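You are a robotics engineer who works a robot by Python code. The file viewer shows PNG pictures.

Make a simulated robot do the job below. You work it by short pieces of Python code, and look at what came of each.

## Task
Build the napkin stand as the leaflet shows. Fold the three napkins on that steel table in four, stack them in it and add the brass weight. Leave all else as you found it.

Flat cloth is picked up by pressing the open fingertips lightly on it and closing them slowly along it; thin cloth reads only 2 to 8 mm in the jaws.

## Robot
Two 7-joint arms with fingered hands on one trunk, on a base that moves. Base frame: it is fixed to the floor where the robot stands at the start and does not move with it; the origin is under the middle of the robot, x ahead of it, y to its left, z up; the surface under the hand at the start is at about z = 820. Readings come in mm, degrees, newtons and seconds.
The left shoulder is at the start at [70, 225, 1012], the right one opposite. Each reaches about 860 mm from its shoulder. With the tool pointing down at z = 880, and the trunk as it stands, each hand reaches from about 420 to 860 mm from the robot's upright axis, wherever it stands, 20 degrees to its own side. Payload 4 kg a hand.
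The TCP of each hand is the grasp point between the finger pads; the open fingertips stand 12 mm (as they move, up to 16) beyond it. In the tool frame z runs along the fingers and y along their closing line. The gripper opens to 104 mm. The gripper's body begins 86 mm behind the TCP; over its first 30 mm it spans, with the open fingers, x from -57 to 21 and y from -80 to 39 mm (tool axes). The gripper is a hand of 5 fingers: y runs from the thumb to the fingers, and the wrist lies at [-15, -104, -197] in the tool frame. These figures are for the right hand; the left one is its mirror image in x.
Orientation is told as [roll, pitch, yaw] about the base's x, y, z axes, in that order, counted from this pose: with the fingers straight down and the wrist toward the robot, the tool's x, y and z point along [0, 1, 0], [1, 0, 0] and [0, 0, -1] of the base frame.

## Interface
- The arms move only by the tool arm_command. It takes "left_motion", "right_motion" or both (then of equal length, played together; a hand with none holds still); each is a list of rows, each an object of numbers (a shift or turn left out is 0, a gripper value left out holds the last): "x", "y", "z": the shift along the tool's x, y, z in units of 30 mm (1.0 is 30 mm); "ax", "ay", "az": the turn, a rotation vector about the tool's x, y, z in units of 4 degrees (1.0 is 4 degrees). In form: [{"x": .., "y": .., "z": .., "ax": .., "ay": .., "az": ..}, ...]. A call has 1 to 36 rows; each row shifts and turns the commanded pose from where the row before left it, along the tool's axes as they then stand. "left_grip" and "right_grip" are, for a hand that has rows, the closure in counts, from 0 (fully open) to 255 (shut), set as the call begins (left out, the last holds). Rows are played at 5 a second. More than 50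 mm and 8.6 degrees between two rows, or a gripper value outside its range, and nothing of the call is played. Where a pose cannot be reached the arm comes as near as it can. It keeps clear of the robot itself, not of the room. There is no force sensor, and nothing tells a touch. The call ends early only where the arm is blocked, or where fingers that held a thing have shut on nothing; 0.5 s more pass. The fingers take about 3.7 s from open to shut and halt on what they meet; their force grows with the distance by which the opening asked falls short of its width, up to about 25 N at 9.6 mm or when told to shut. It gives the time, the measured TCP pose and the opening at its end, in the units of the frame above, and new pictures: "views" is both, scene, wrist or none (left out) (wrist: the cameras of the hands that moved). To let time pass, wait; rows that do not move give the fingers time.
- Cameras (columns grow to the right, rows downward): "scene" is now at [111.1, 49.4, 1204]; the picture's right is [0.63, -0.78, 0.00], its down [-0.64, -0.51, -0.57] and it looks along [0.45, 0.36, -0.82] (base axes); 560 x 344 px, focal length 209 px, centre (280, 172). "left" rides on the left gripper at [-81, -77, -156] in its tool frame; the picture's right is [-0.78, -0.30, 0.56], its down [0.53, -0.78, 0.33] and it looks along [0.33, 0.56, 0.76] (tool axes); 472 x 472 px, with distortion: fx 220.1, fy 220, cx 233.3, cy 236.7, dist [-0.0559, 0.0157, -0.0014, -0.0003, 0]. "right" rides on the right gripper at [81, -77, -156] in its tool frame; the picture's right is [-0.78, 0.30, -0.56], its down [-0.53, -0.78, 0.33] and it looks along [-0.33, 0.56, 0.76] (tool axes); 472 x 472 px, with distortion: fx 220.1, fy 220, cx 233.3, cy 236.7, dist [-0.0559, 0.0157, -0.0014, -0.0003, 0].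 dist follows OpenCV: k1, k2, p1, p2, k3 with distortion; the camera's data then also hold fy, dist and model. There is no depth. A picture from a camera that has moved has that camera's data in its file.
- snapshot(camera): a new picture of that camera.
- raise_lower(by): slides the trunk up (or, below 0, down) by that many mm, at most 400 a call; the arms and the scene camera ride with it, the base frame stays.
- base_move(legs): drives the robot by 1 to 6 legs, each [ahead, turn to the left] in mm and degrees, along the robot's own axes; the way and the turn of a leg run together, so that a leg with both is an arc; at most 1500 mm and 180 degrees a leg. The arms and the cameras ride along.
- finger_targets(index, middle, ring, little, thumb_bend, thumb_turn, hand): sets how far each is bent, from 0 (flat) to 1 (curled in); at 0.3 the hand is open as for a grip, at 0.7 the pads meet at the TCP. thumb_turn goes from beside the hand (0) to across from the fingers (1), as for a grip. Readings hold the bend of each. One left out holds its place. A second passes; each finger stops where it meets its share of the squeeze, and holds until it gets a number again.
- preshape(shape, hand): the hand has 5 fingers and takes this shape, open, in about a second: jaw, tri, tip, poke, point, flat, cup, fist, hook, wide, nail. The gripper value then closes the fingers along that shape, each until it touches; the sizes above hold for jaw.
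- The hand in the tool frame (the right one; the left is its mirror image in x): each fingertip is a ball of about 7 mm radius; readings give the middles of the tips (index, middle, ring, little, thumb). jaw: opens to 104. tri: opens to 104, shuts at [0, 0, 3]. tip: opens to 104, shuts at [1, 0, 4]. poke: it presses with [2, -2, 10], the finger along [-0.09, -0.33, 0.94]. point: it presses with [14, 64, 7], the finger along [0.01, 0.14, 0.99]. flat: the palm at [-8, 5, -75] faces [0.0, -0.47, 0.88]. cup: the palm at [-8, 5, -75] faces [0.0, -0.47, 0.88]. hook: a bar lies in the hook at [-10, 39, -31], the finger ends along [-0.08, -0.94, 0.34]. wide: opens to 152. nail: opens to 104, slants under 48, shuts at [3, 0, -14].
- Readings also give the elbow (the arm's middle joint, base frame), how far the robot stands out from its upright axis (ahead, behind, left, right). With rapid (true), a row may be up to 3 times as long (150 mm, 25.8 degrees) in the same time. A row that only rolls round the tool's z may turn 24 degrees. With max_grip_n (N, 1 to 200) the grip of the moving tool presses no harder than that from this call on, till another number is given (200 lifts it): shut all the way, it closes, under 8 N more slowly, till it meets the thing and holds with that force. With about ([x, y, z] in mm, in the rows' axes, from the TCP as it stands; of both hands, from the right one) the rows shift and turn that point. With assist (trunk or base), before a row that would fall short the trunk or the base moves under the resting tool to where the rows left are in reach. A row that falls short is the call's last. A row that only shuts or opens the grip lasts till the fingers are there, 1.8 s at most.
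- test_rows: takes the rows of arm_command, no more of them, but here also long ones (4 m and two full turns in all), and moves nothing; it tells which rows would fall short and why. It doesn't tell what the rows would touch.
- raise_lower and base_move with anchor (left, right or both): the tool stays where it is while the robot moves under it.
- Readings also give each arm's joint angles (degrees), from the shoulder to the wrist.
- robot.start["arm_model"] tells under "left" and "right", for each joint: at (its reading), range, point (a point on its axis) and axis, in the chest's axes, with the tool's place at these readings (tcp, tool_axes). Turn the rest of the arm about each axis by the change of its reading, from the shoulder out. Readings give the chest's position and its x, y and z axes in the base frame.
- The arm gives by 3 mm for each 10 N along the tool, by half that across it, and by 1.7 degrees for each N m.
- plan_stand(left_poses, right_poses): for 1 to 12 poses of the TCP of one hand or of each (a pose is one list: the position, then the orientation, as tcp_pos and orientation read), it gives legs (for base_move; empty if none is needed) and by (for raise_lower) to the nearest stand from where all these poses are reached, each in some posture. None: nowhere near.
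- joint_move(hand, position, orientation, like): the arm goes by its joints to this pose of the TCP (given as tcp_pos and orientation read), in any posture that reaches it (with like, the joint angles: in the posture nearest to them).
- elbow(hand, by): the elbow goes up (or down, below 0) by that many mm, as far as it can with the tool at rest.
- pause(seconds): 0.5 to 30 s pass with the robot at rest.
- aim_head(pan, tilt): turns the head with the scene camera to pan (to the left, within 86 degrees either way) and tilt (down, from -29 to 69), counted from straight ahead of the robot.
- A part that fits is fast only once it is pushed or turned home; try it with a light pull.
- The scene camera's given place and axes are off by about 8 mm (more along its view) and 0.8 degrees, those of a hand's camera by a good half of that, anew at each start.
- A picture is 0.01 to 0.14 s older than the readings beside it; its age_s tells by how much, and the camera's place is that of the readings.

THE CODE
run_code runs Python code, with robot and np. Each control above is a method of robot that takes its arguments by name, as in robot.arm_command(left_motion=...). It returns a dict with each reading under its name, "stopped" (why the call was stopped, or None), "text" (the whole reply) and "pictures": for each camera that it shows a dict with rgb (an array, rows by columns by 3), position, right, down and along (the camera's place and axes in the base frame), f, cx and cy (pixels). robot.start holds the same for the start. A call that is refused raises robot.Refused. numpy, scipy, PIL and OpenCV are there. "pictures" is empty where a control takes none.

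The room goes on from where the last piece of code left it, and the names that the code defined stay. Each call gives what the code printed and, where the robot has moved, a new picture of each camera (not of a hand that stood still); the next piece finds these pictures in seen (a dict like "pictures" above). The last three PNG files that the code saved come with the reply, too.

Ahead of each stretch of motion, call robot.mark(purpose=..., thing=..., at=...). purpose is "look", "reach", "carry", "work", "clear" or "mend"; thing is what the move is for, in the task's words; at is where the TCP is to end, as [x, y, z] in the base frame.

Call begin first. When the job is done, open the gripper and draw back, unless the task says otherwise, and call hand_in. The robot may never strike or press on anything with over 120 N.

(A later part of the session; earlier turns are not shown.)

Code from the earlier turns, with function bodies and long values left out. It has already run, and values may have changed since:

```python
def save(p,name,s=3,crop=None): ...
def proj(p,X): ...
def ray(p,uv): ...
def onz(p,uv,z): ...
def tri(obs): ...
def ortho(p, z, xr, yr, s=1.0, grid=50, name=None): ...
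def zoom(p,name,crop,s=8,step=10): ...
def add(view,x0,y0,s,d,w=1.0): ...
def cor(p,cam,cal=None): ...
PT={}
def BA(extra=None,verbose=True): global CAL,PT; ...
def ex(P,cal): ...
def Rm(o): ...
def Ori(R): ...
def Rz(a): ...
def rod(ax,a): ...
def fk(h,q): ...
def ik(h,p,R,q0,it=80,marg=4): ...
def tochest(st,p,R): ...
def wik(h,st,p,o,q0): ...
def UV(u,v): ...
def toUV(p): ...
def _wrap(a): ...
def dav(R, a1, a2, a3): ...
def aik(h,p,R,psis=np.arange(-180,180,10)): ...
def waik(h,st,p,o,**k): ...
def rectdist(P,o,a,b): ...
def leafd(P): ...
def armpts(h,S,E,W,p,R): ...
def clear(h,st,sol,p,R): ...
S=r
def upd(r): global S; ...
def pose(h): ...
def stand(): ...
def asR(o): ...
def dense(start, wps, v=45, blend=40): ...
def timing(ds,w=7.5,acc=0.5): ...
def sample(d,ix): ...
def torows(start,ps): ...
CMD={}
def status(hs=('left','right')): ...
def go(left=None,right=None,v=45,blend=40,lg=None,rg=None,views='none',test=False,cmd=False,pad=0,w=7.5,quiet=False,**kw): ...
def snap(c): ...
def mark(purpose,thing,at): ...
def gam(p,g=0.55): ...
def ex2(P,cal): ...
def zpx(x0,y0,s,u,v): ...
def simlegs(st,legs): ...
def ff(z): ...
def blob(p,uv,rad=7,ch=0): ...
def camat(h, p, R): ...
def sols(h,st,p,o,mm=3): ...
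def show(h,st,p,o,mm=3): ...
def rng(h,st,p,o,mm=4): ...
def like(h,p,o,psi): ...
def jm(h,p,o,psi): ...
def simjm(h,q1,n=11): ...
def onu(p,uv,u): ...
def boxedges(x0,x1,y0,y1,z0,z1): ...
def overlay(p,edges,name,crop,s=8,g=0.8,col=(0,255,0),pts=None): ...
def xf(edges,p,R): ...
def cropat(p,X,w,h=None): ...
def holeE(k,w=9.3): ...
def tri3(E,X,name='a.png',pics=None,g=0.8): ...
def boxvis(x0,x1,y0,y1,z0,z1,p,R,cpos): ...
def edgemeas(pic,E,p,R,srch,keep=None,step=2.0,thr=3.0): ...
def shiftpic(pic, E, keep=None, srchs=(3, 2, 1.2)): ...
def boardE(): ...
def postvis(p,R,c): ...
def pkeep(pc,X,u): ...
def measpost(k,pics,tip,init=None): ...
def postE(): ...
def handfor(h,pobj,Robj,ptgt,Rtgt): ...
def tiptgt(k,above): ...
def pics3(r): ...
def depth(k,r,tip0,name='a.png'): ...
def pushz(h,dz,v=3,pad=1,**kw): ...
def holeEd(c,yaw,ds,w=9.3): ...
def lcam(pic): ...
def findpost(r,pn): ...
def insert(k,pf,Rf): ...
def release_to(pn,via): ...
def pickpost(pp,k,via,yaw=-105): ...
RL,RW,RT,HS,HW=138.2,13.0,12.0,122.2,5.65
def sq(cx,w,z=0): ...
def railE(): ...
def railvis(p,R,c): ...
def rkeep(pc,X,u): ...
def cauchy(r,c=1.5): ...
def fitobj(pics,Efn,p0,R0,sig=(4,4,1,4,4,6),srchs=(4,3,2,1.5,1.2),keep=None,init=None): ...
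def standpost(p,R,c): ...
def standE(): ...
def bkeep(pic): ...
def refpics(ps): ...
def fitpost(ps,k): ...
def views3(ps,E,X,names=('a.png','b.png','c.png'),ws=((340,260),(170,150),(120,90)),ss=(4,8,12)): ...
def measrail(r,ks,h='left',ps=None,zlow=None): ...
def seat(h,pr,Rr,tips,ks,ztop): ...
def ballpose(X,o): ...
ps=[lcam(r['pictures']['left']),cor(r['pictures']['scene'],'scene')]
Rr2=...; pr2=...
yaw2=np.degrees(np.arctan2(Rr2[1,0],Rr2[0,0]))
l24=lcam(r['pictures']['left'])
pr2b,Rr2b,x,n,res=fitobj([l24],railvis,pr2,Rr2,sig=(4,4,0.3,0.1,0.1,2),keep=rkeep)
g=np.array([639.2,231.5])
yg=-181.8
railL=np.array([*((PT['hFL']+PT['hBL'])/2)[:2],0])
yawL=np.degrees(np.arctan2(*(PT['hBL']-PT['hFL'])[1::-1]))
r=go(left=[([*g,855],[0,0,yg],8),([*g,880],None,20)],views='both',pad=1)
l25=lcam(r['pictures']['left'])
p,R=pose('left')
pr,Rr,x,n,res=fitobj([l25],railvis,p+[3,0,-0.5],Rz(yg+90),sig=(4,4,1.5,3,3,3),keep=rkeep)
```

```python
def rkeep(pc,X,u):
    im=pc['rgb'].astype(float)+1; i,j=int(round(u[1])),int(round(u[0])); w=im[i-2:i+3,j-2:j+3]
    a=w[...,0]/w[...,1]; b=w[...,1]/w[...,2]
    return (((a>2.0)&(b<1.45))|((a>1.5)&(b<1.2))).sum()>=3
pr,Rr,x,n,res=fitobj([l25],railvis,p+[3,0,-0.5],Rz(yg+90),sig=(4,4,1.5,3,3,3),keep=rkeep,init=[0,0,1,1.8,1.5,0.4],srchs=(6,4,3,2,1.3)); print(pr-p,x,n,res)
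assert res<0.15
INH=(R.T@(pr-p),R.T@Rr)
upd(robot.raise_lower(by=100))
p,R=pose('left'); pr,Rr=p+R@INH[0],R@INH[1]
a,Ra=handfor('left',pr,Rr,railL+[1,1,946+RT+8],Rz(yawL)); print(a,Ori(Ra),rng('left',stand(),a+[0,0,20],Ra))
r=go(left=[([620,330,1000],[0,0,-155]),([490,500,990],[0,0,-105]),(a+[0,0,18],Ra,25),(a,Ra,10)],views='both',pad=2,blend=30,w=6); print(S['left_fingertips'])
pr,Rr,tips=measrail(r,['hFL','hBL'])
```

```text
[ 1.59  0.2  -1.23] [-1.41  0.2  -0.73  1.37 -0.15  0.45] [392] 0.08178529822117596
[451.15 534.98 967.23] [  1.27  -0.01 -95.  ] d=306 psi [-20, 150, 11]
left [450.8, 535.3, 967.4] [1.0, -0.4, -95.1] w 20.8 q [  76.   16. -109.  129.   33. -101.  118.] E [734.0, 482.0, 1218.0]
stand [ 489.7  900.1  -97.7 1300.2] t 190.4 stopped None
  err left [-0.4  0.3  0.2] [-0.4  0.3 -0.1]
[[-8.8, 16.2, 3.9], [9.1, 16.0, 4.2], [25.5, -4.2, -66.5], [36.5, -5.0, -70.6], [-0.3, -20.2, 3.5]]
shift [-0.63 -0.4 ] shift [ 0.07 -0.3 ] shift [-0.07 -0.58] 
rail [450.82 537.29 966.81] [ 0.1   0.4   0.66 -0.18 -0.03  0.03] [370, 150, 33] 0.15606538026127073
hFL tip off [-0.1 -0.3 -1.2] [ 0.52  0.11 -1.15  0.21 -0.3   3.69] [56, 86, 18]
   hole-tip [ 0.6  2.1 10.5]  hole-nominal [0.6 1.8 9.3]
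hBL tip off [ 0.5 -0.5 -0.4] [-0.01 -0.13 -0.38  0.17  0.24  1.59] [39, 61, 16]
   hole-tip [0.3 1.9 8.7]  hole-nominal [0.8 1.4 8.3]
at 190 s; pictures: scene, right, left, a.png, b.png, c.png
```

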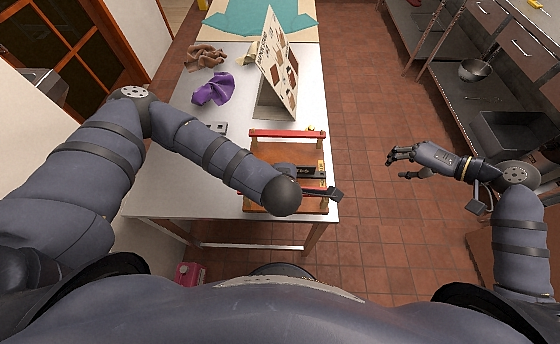

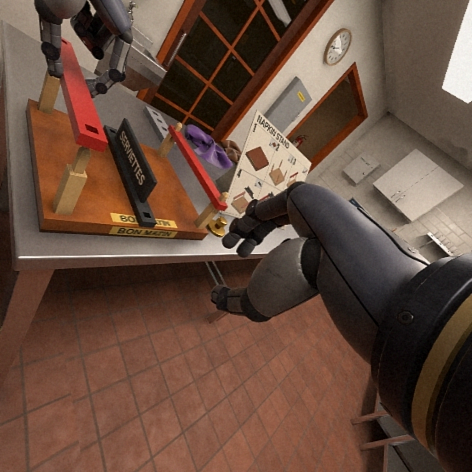

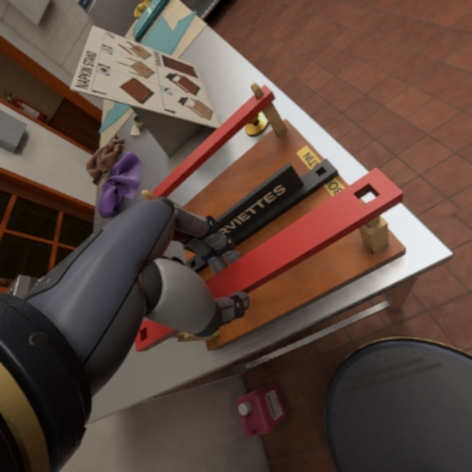

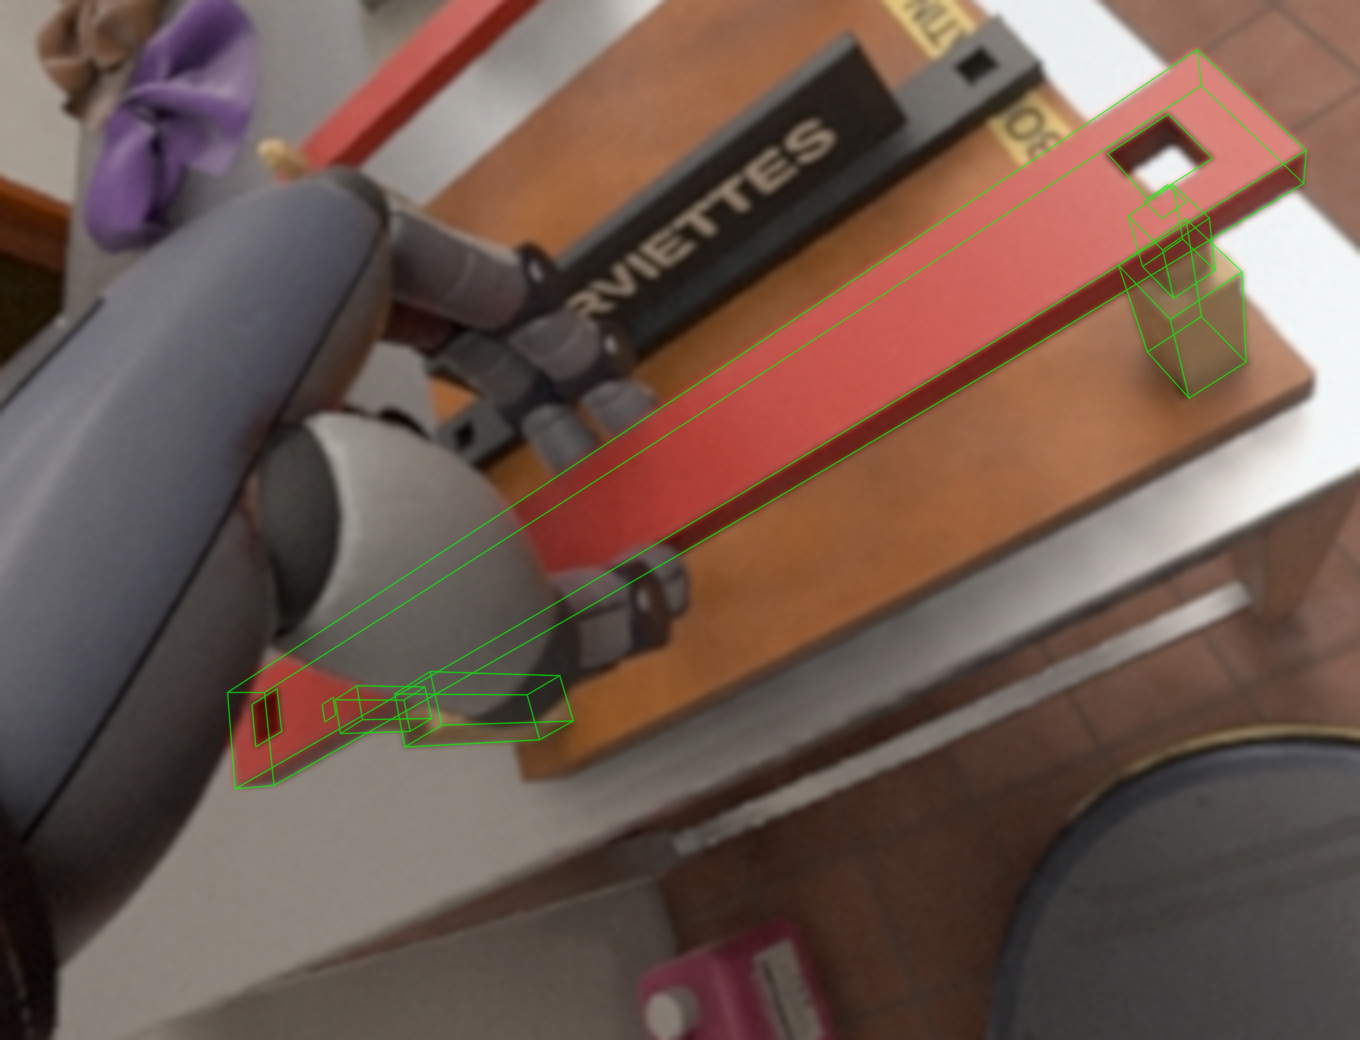

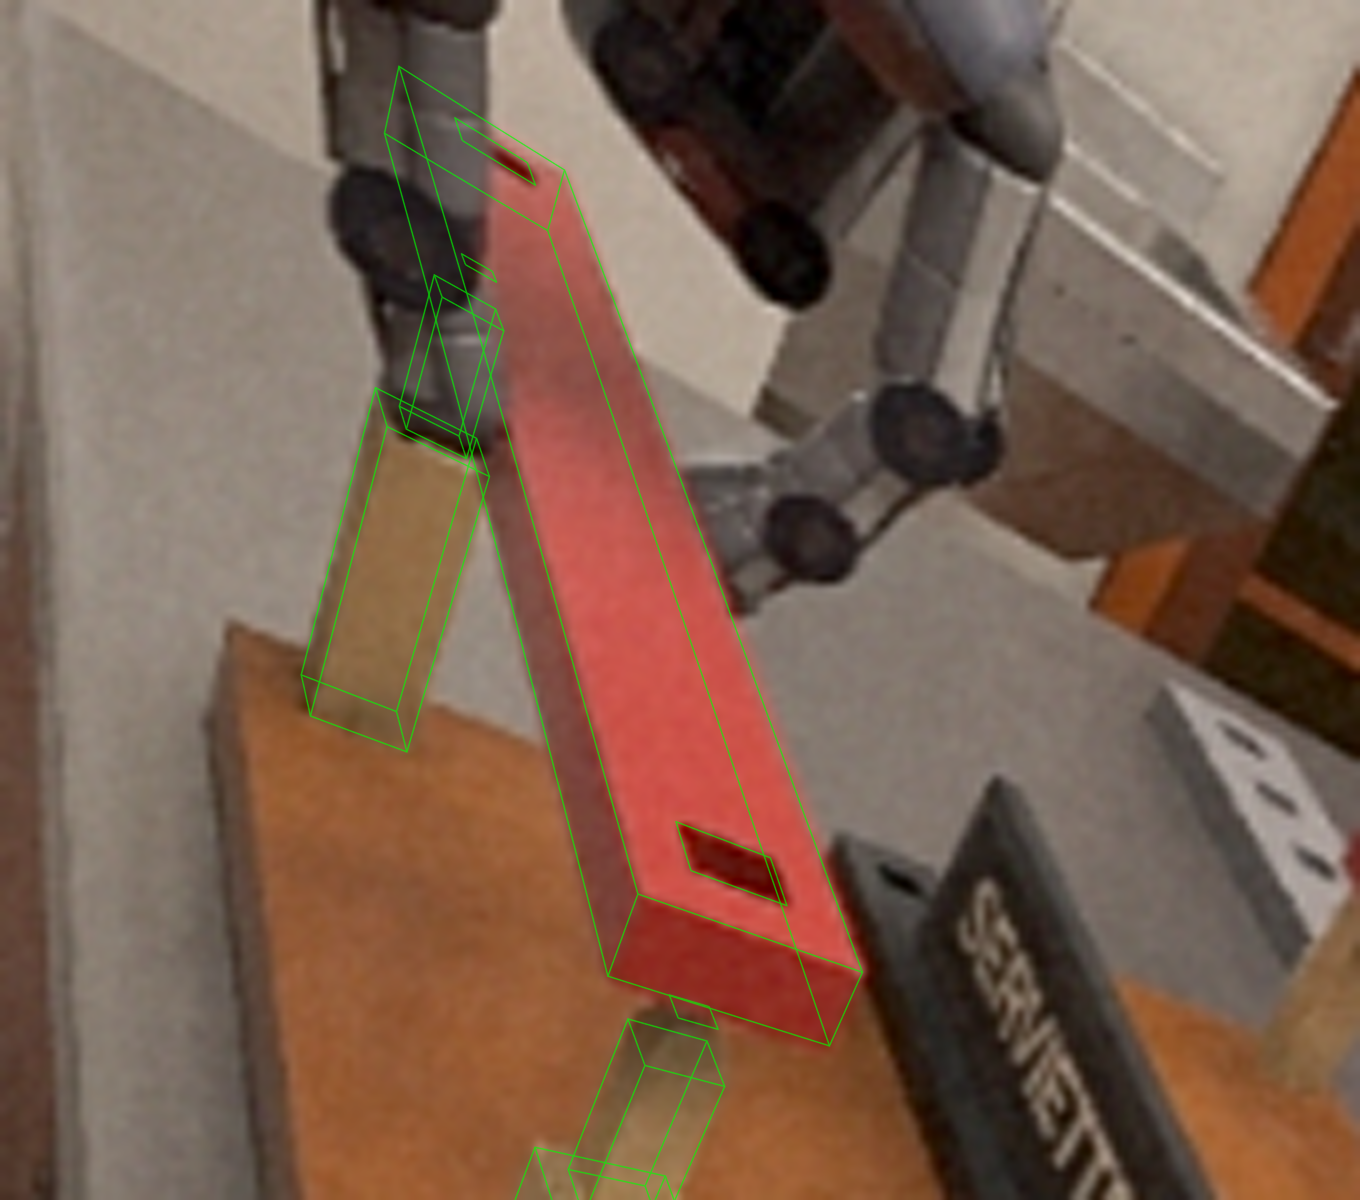

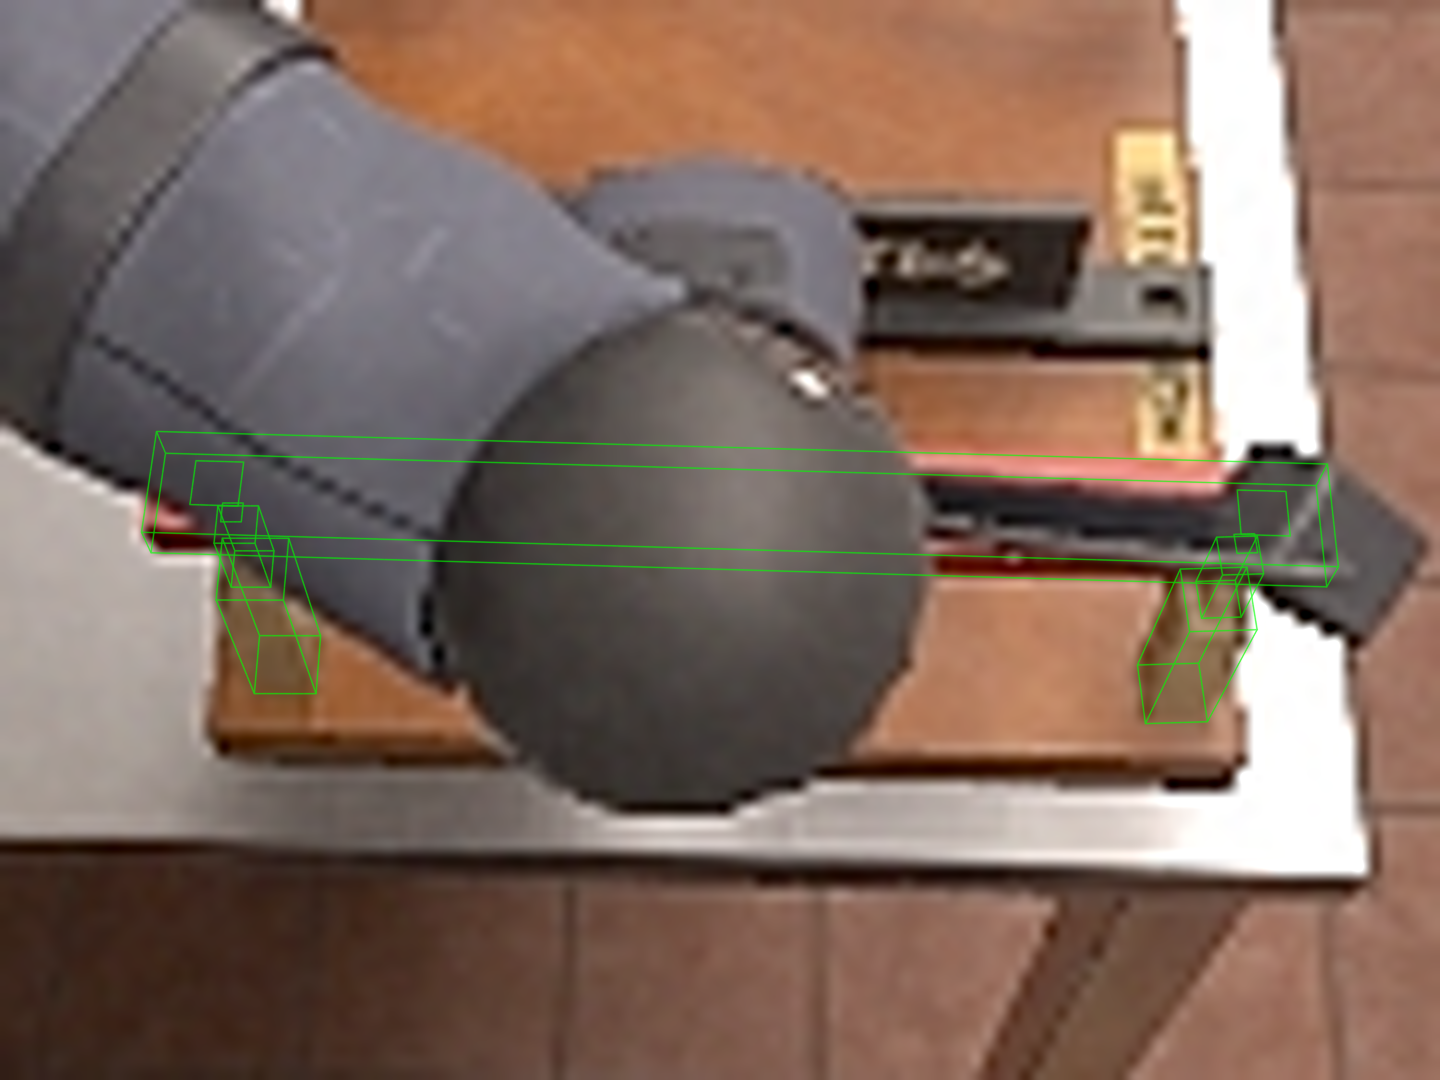

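```python
mark('work','second red rail',railL+[0,0,923])
r=seat('left',pr,Rr,tips,['hFL','hBL'],921.5)
pr,Rr,tips=measrail(r,['hFL','hBL'])
ps=refpics(pics3(r))
FL_,FH,FT=94.0,49.0,4.0
def signE(): return railE()+boxedges(-FL_,FL_,-FT,FT,0,FH)
def signvis(p,R,c): return railvis(p,R,c)+boxvis(-FL_,FL_,-FT,FT,0,FH,p,R,c)
def skeep(pc,X,u):
    im=pc['rgb'].astype(float)+1; i,j=int(round(u[1])),int(round(u[0])); w=im[i-2:i+3,j-2:j+3]
    return ((w.max(2)<125)&(w[...,0]<w[...,2]*1.35+4)).sum()>=3
psg,Rsg,x,n,res=fitobj(ps[:2],signvis,np.array([438,419.5,858.4]),Rz(-4.6),sig=(5,5,0.3,0.1,0.1,3),keep=skeep,srchs=(6,4,3,2,1.3)); print('sign',psg,x,n,res)
overlay(ps[0],xf(signE(),psg,Rsg),'c.png',(170,120,400,320),5)
```

```text
left [449.5, 533.2, 924.8] [0.9, 0.0, -95.1] w 20.8 q [  73.   16. -113.  124.   28.  -97.  119.] E [733.0, 488.0, 1198.0]
stand [ 490.2  900.6  -97.7 1300.2] t 193.2 stopped None
  err left [-0.7 -0.2  2.7] [-0.1  0.3 -0.1]
[[-8.8, 16.2, 3.9], [9.1, 16.0, 4.2], [25.5, -4.2, -66.5], [36.5, -5.0, -70.6], [-0.3, -20.2, 3.5]]
shift [-0.52 -0.64] shift [ 0.1  -0.26] shift [-0.07 -0.57] 
rail [449.93 535.29 924.57] [ 0.51  0.49  1.01 -0.64 -0.37 -0.  ] [344, 133, 14] 0.16582557879272036
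hFL tip off [-0.1 -0.9 -0.7] [ 0.01  0.16 -0.66  0.54 -0.07  2.11] [35, 53, 9]
   hole-tip [ -0.1   0.7 -32.9]  hole-nominal [ -0.2  -0.2 -33.5]
hBL tip off [ 0.2 -0.1 -0.2] [ 0.11  0.16 -0.15  0.14  0.03  0.17] [39, 17, 6]
   hole-tip [ -0.2  -0.5 -33.2]  hole-nominal [ -0.1  -0.6 -33.3]
shift [-0.52 -0.64] shift [ 0.06 -0.29] shift [-0.07 -0.57] 
sign [437.21 420.44 858.72] [-0.79  0.94  0.32  0.11  0.01  0.11] [361, 201] 0.26001862284436095
at 193 s; pictures: scene, left, a.png, b.png, c.png
```

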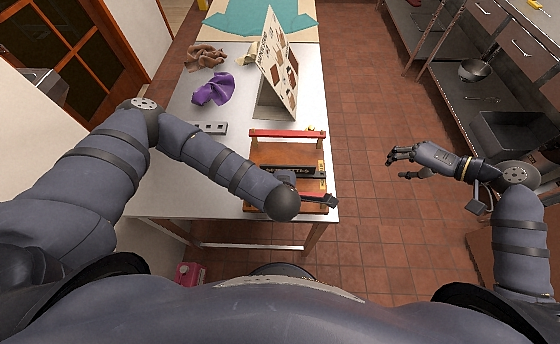

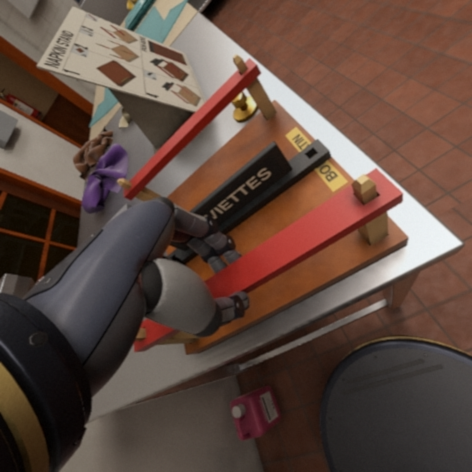

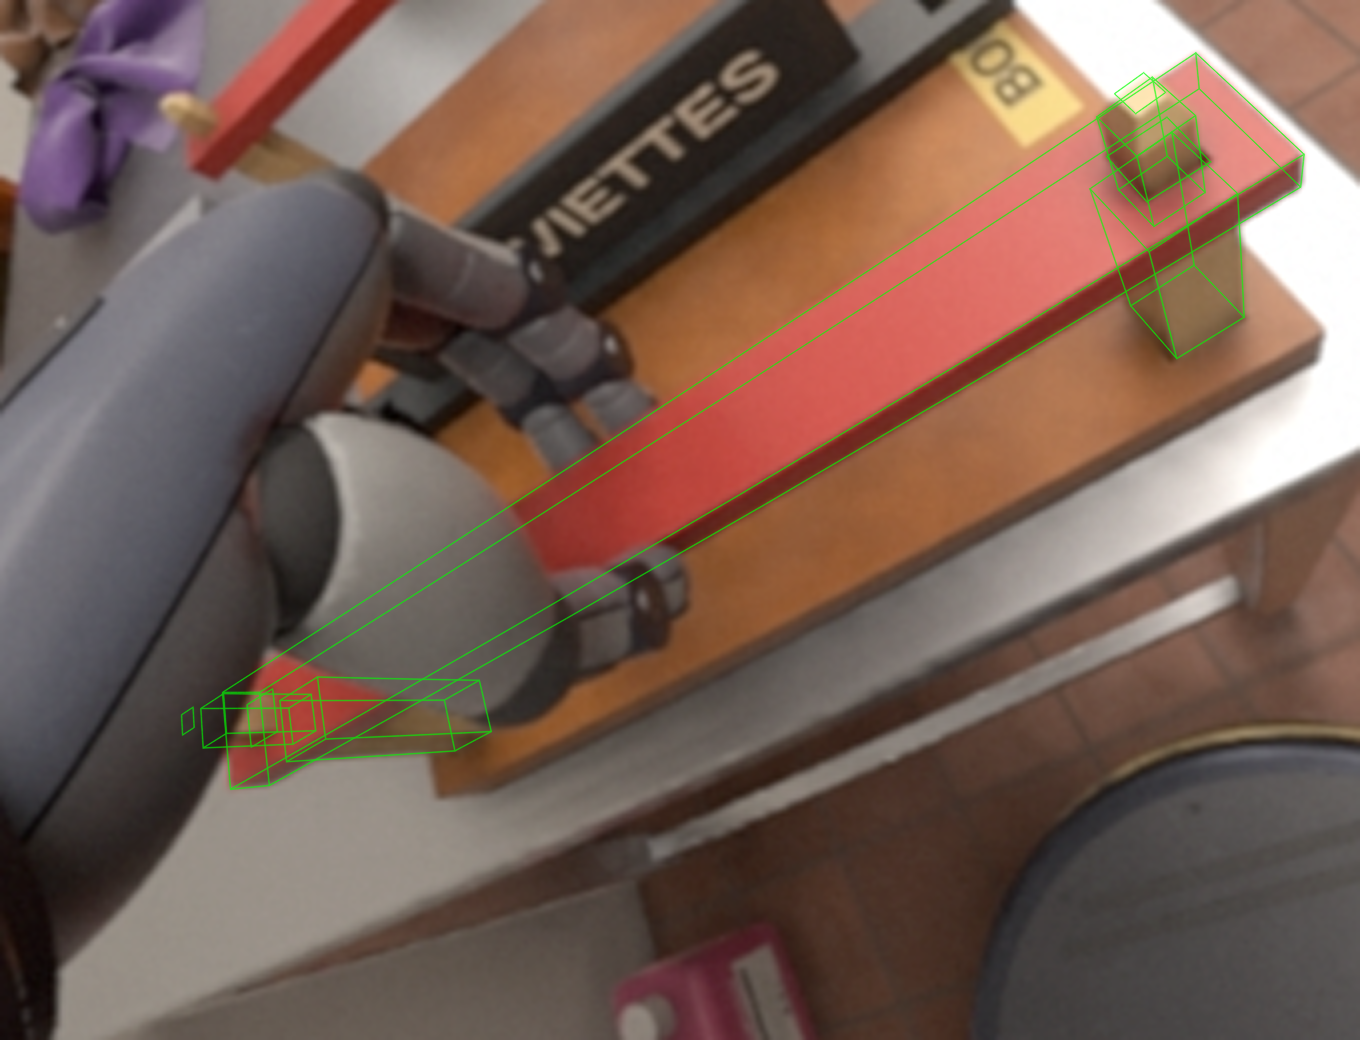

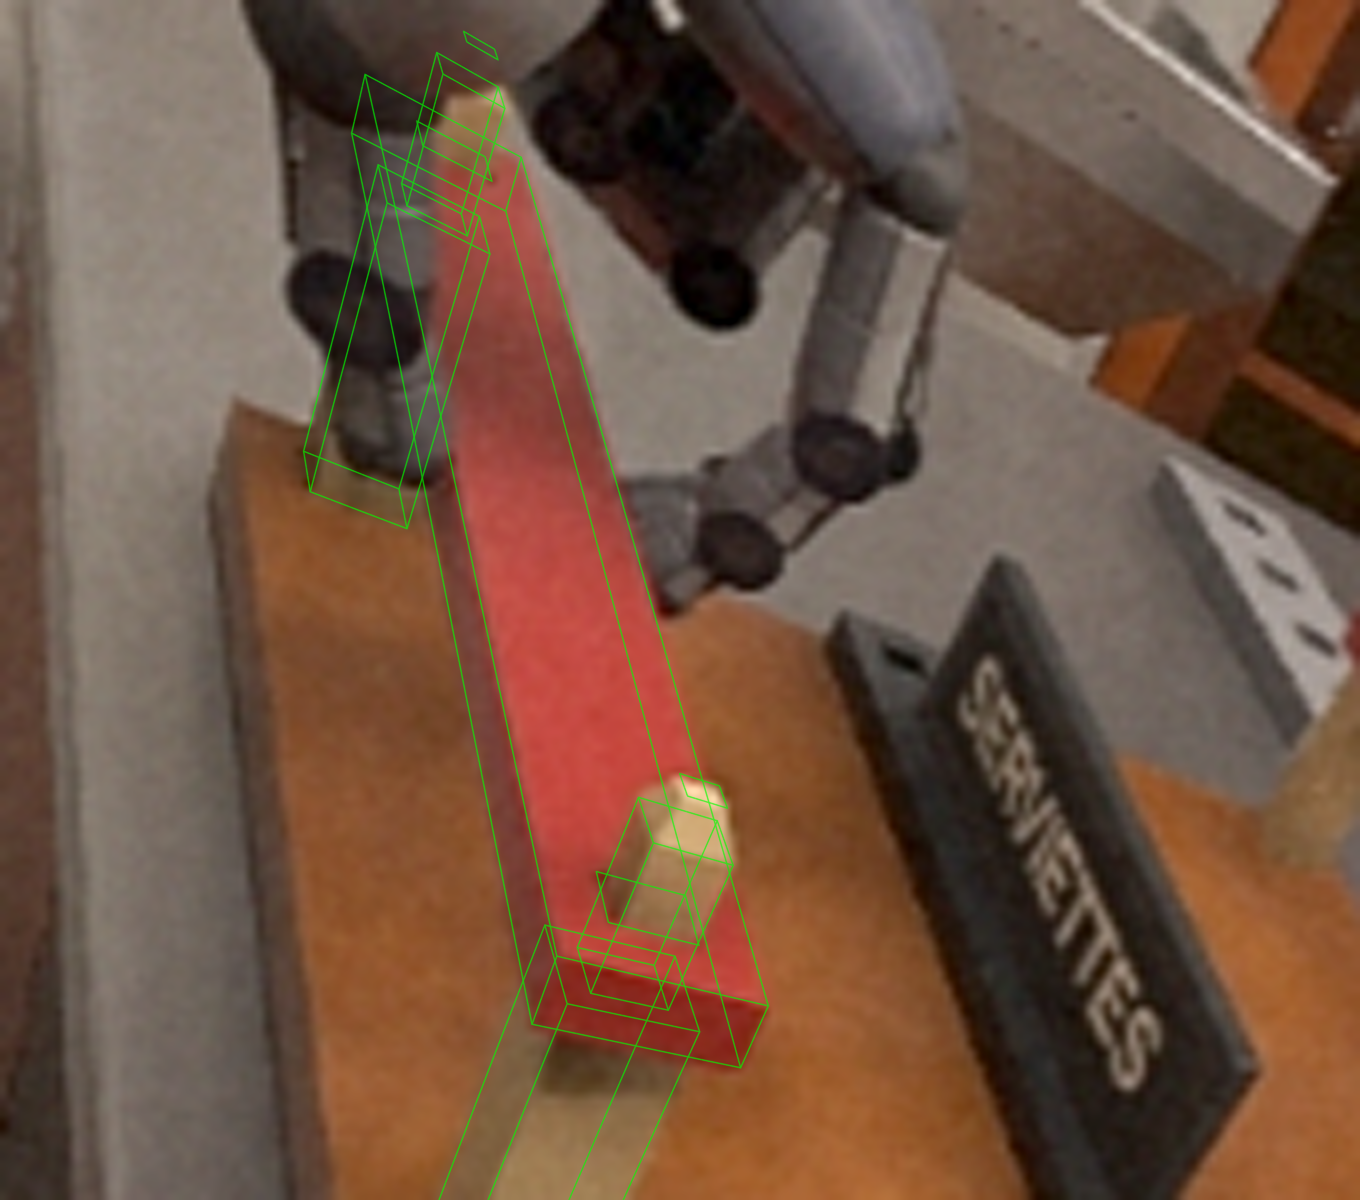

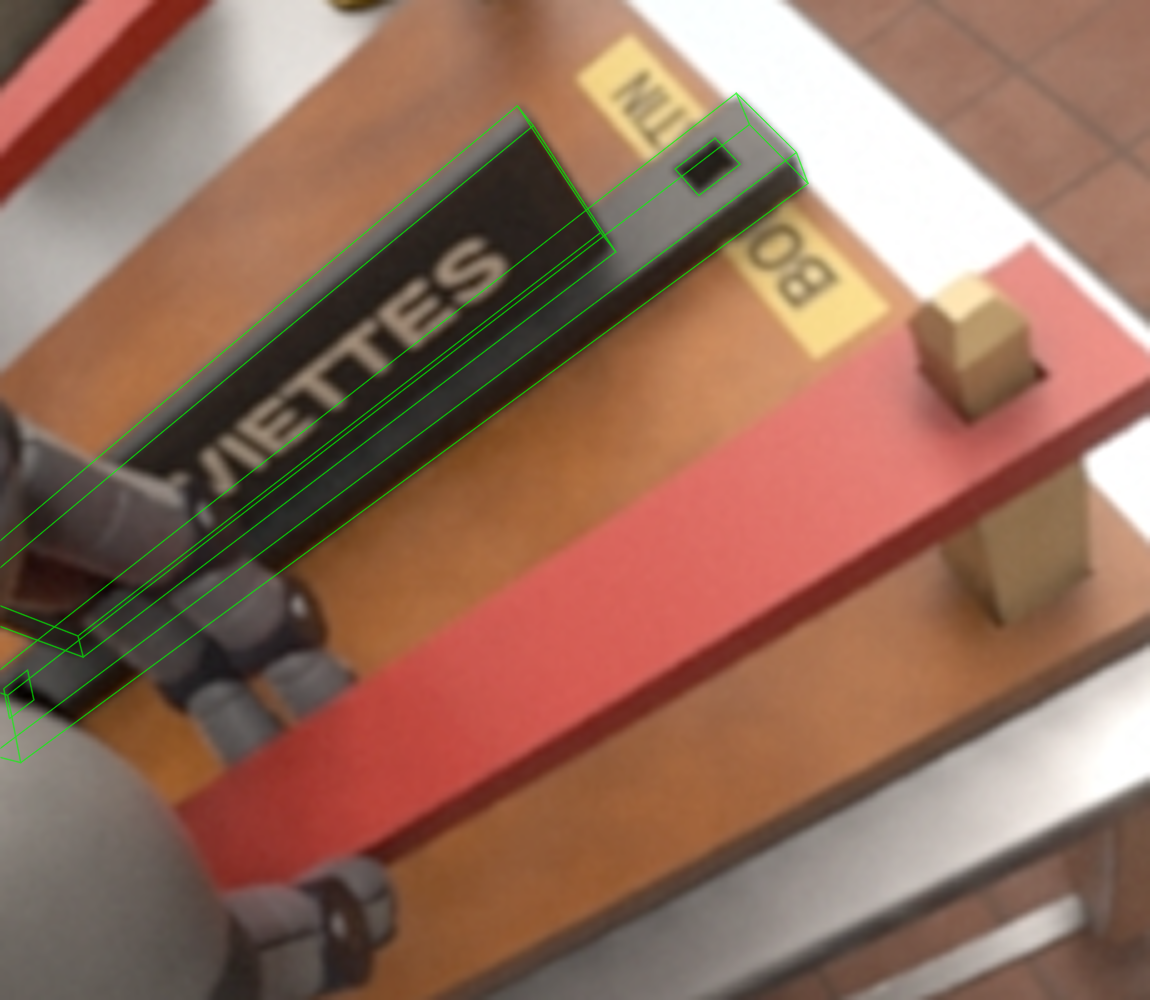

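```python
p,R=CMD['left']; mark('clear','second red rail',[p[0],p[1],960])
upd(robot.arm_command(left_motion=[{'z':-0.08},{'x':0}],left_grip=165))
p,R=pose('left'); g=np.array([437.3,418.8])
mark('reach','black sign bar',[*g,893])
r=go(left=[([p[0],p[1],965],R,20),([*g,965],[0,0,-94.5]),([*g,893],None,18)],lg=180,blend=25,pad=1)
r=upd(robot.arm_command(left_motion=[{'x':0}]*2,left_grip=255,max_grip_n=6)); status(['left']); print(S['left_fingertips'])
cB=(PT['hBL']+PT['hBR'])/2; yawB=np.degrees(np.arctan2(*(PT['hBR']-PT['hBL'])[1::-1])); print(cB,yawB)
mark('carry','black sign bar',[*cB[:2],972])
r=go(left=[([*g,915],[0,0,-94.5],8),([*g,1015],None,28)],views='both',pad=2); print(S['left_fingertips'])
ps=refpics(pics3(r)); p,R=pose('left')
psg,Rsg,x,n,res=fitobj(ps,signvis,p+[0,2,-34.5],Rz(-4.6),sig=(3,3,2,4,3,4),keep=skeep,srchs=(6,4,3,2,1.3)); print('sign',psg-p,x,n,res)
views3(ps,xf(signE(),psg,Rsg),psg)
```

```text
left [437.6, 418.9, 892.1] [0.4, 0.2, -94.1] w 32.1 q [  73.   18. -110.  104.   29.  -78.  106.] E [747.0, 489.0, 1200.0]
stand [ 490.1  900.1  -97.7 1301.4] t 196.3 stopped None
  err left [ 0.3  0.1 -0.9] [ 0.2 -0.4  0.4]
left [437.6, 419.2, 892.1] [0.4, 0.2, -94.1] w 4.3 q [  73.   18. -110.  104.   29.  -78.  106.] E [747.0, 489.0, 1200.0]
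stand [ 490.   900.1  -97.7 1301.4] t 198.4 stopped None
[[-9.0, 6.2, 4.2], [9.0, 5.8, 3.6], [25.3, -7.3, -61.4], [35.3, -6.6, -66.3], [0.0, -13.3, 2.4]]
[561.38 403.62 846.48] -94.86413397558206
left [437.4, 418.7, 1016.0] [-0.1, 0.2, -94.6] w 4.6 q [  85.   22. -101.  115.   44.  -87.  102.] E [764.0, 477.0, 1269.0]
stand [ 489.9  899.8  -97.7 1299.1] t 200.6 stopped None
  err left [ 0.1 -0.1  1. ] [ 0.2  0.1 -0.1]
[[-8.3, 6.9, 3.7], [9.0, 5.8, 3.6], [25.2, -4.8, -64.6], [37.2, -4.5, -69.8], [0.0, -13.3, 2.4]]
shift [-0.47 -0.18] shift [ 0.1  -0.23] shift [-0.43  1.84] 
sign [ -2.01   1.55 -33.94] [-2.01 -0.45  0.56  4.2   2.14 -0.54] [272, 132, 83] 0.29183331908224663
at 201 s; pictures: scene, left, a.png, b.png, c.png
```

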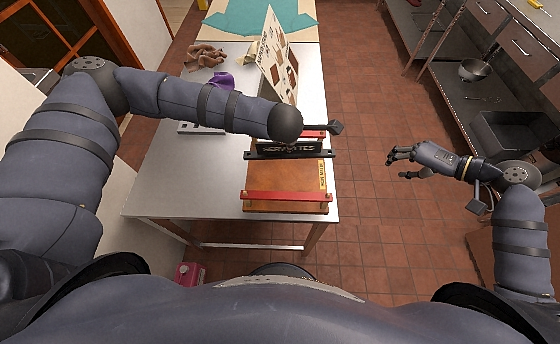

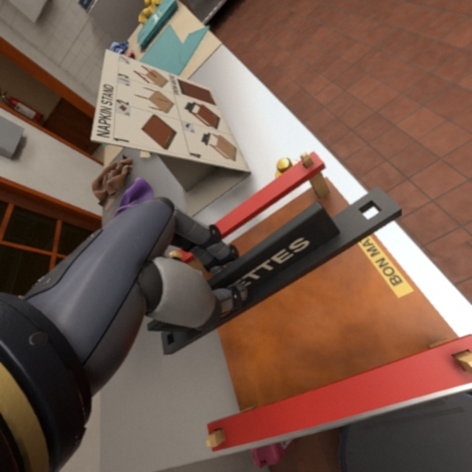

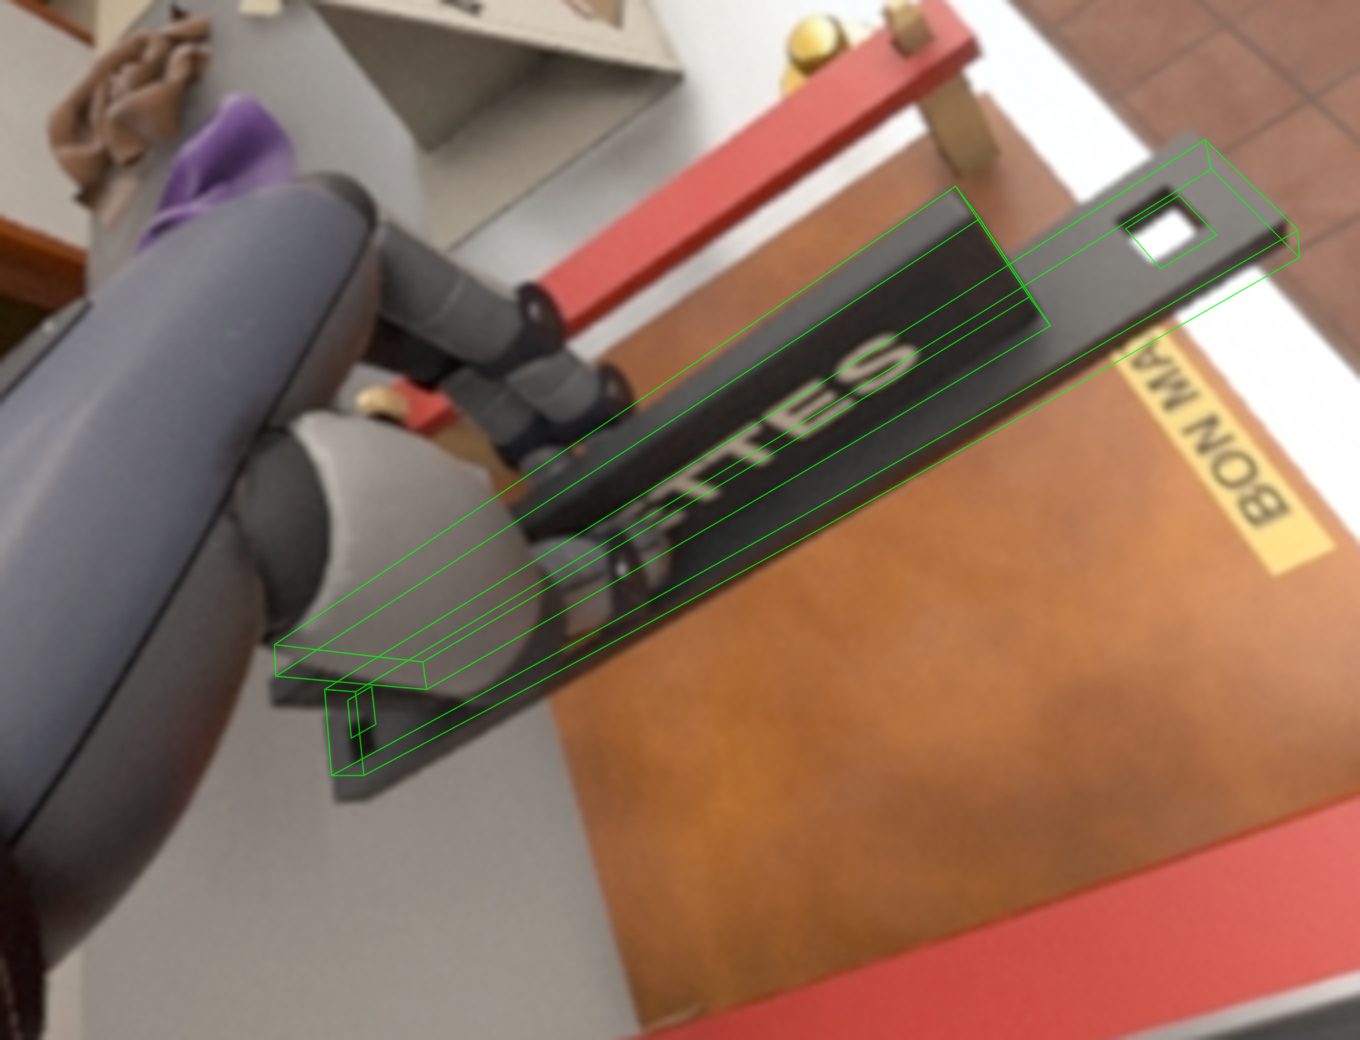

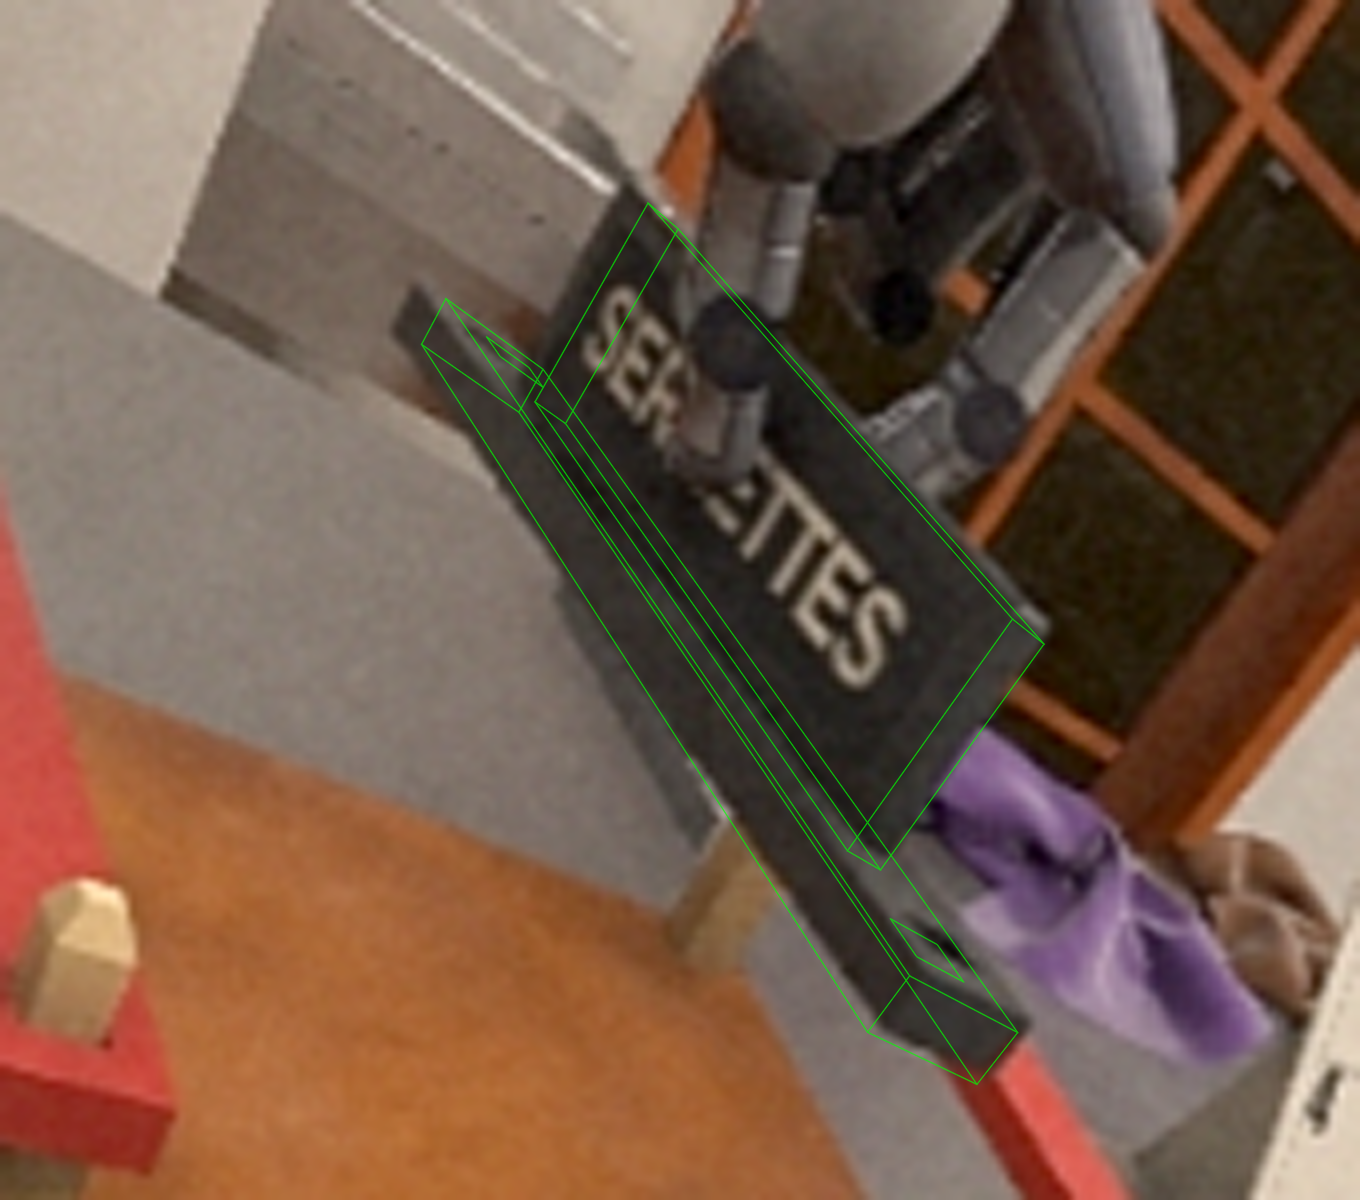

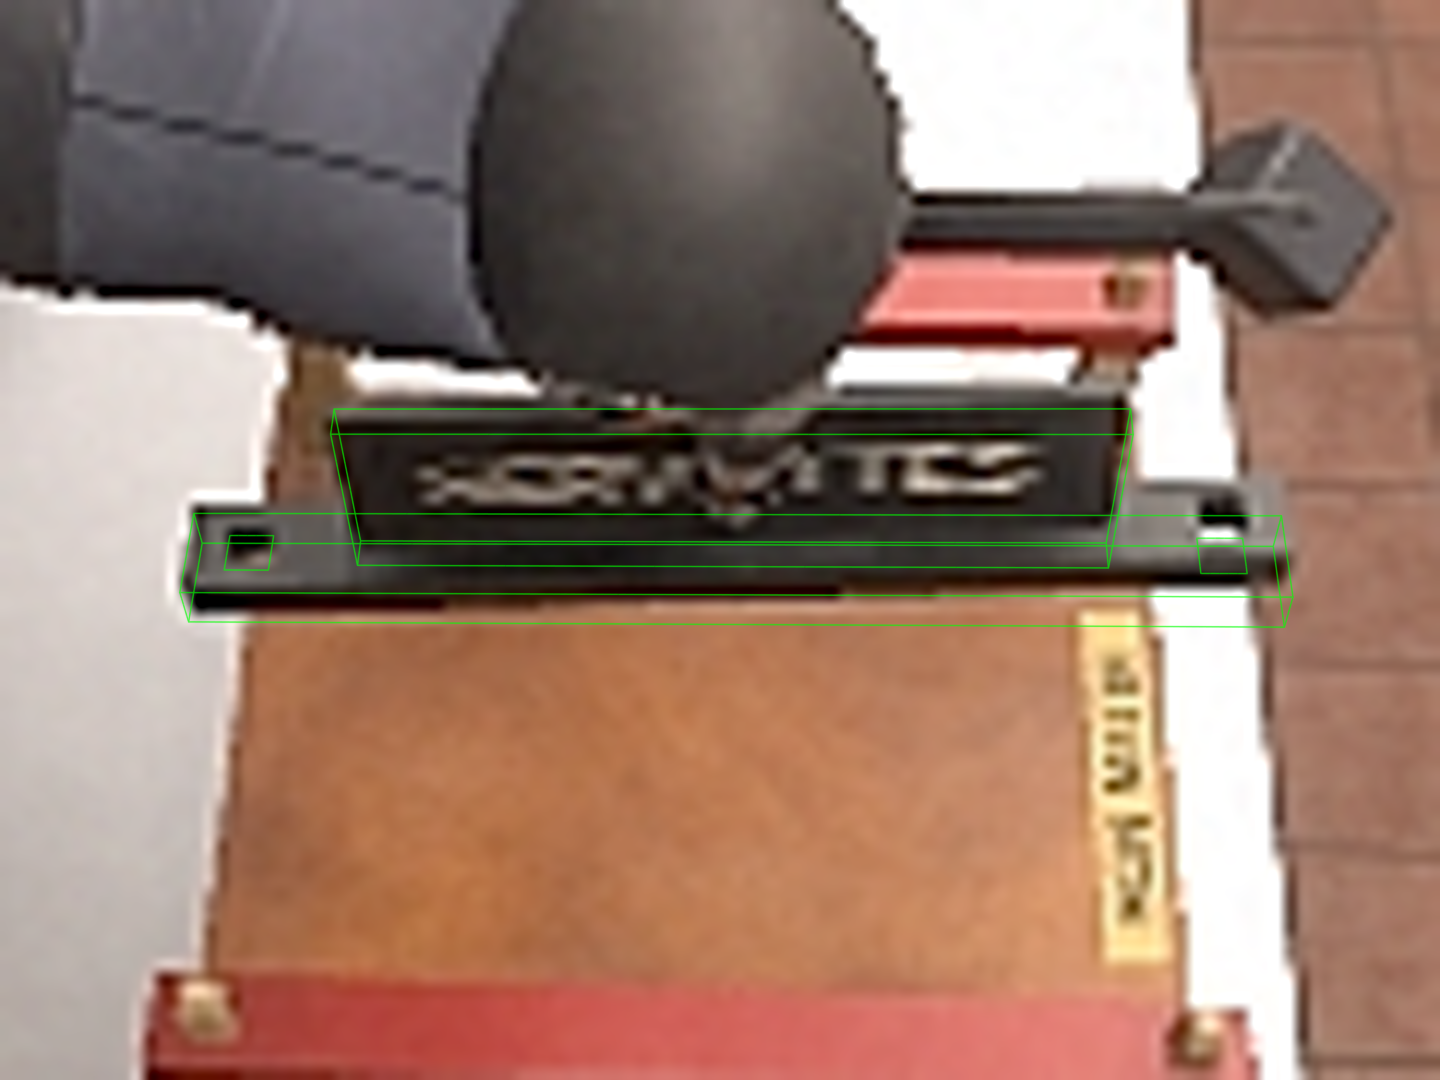

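```python
def fixpics(r=None):
    L=cor(r['pictures']['left'] if r else snap('left'),'left'); L['cx']-=0.65; L['cy']-=0.3
    Rr_=cor(snap('right'),'right'); Rr_['cx']+=0.1; Rr_['cy']-=0.28
    H=cor(r['pictures']['scene'] if r else snap('scene'),'scene'); H['cx']-=0.07; H['cy']-=0.6
    return [L,Rr_,H]
def fitsign(ps,p0,R0,yaws=(0,3,-3)):
    best=None
    for y in yaws:
        o=fitobj(ps,signvis,p0,R0,sig=(3,3,2,4,3,6),keep=skeep,srchs=(6,4,3,2,1.3),init=[0,0,0,0,0,y]); print(y,o[2],o[3],o[4])
        if best is None or sum(o[3])>sum(best[3]): best=o
    return best[0],best[1]
ps=fixpics(r)
psg,Rsg=fitsign(ps,p+[0,2,-34.5],Rz(-4.6),(2,4,6))
views3(ps,xf(signE(),psg,Rsg),psg,ss=(3,5,8))
INH=(R.T@(psg-p),R.T@Rsg)
```

```text
2 [-1.5   2.28  1.58  3.53  2.5   1.7 ] [491, 239, 124] 0.25654031497067786
4 [-1.5   2.28  1.58  3.53  2.5   1.7 ] [491, 239, 125] 0.25596979652300367
6 [-1.52  2.19  1.53  3.39  2.5   1.76] [460, 238, 123] 0.25516013750740746
at 201 s; pictures: a.png, b.png, c.png
```

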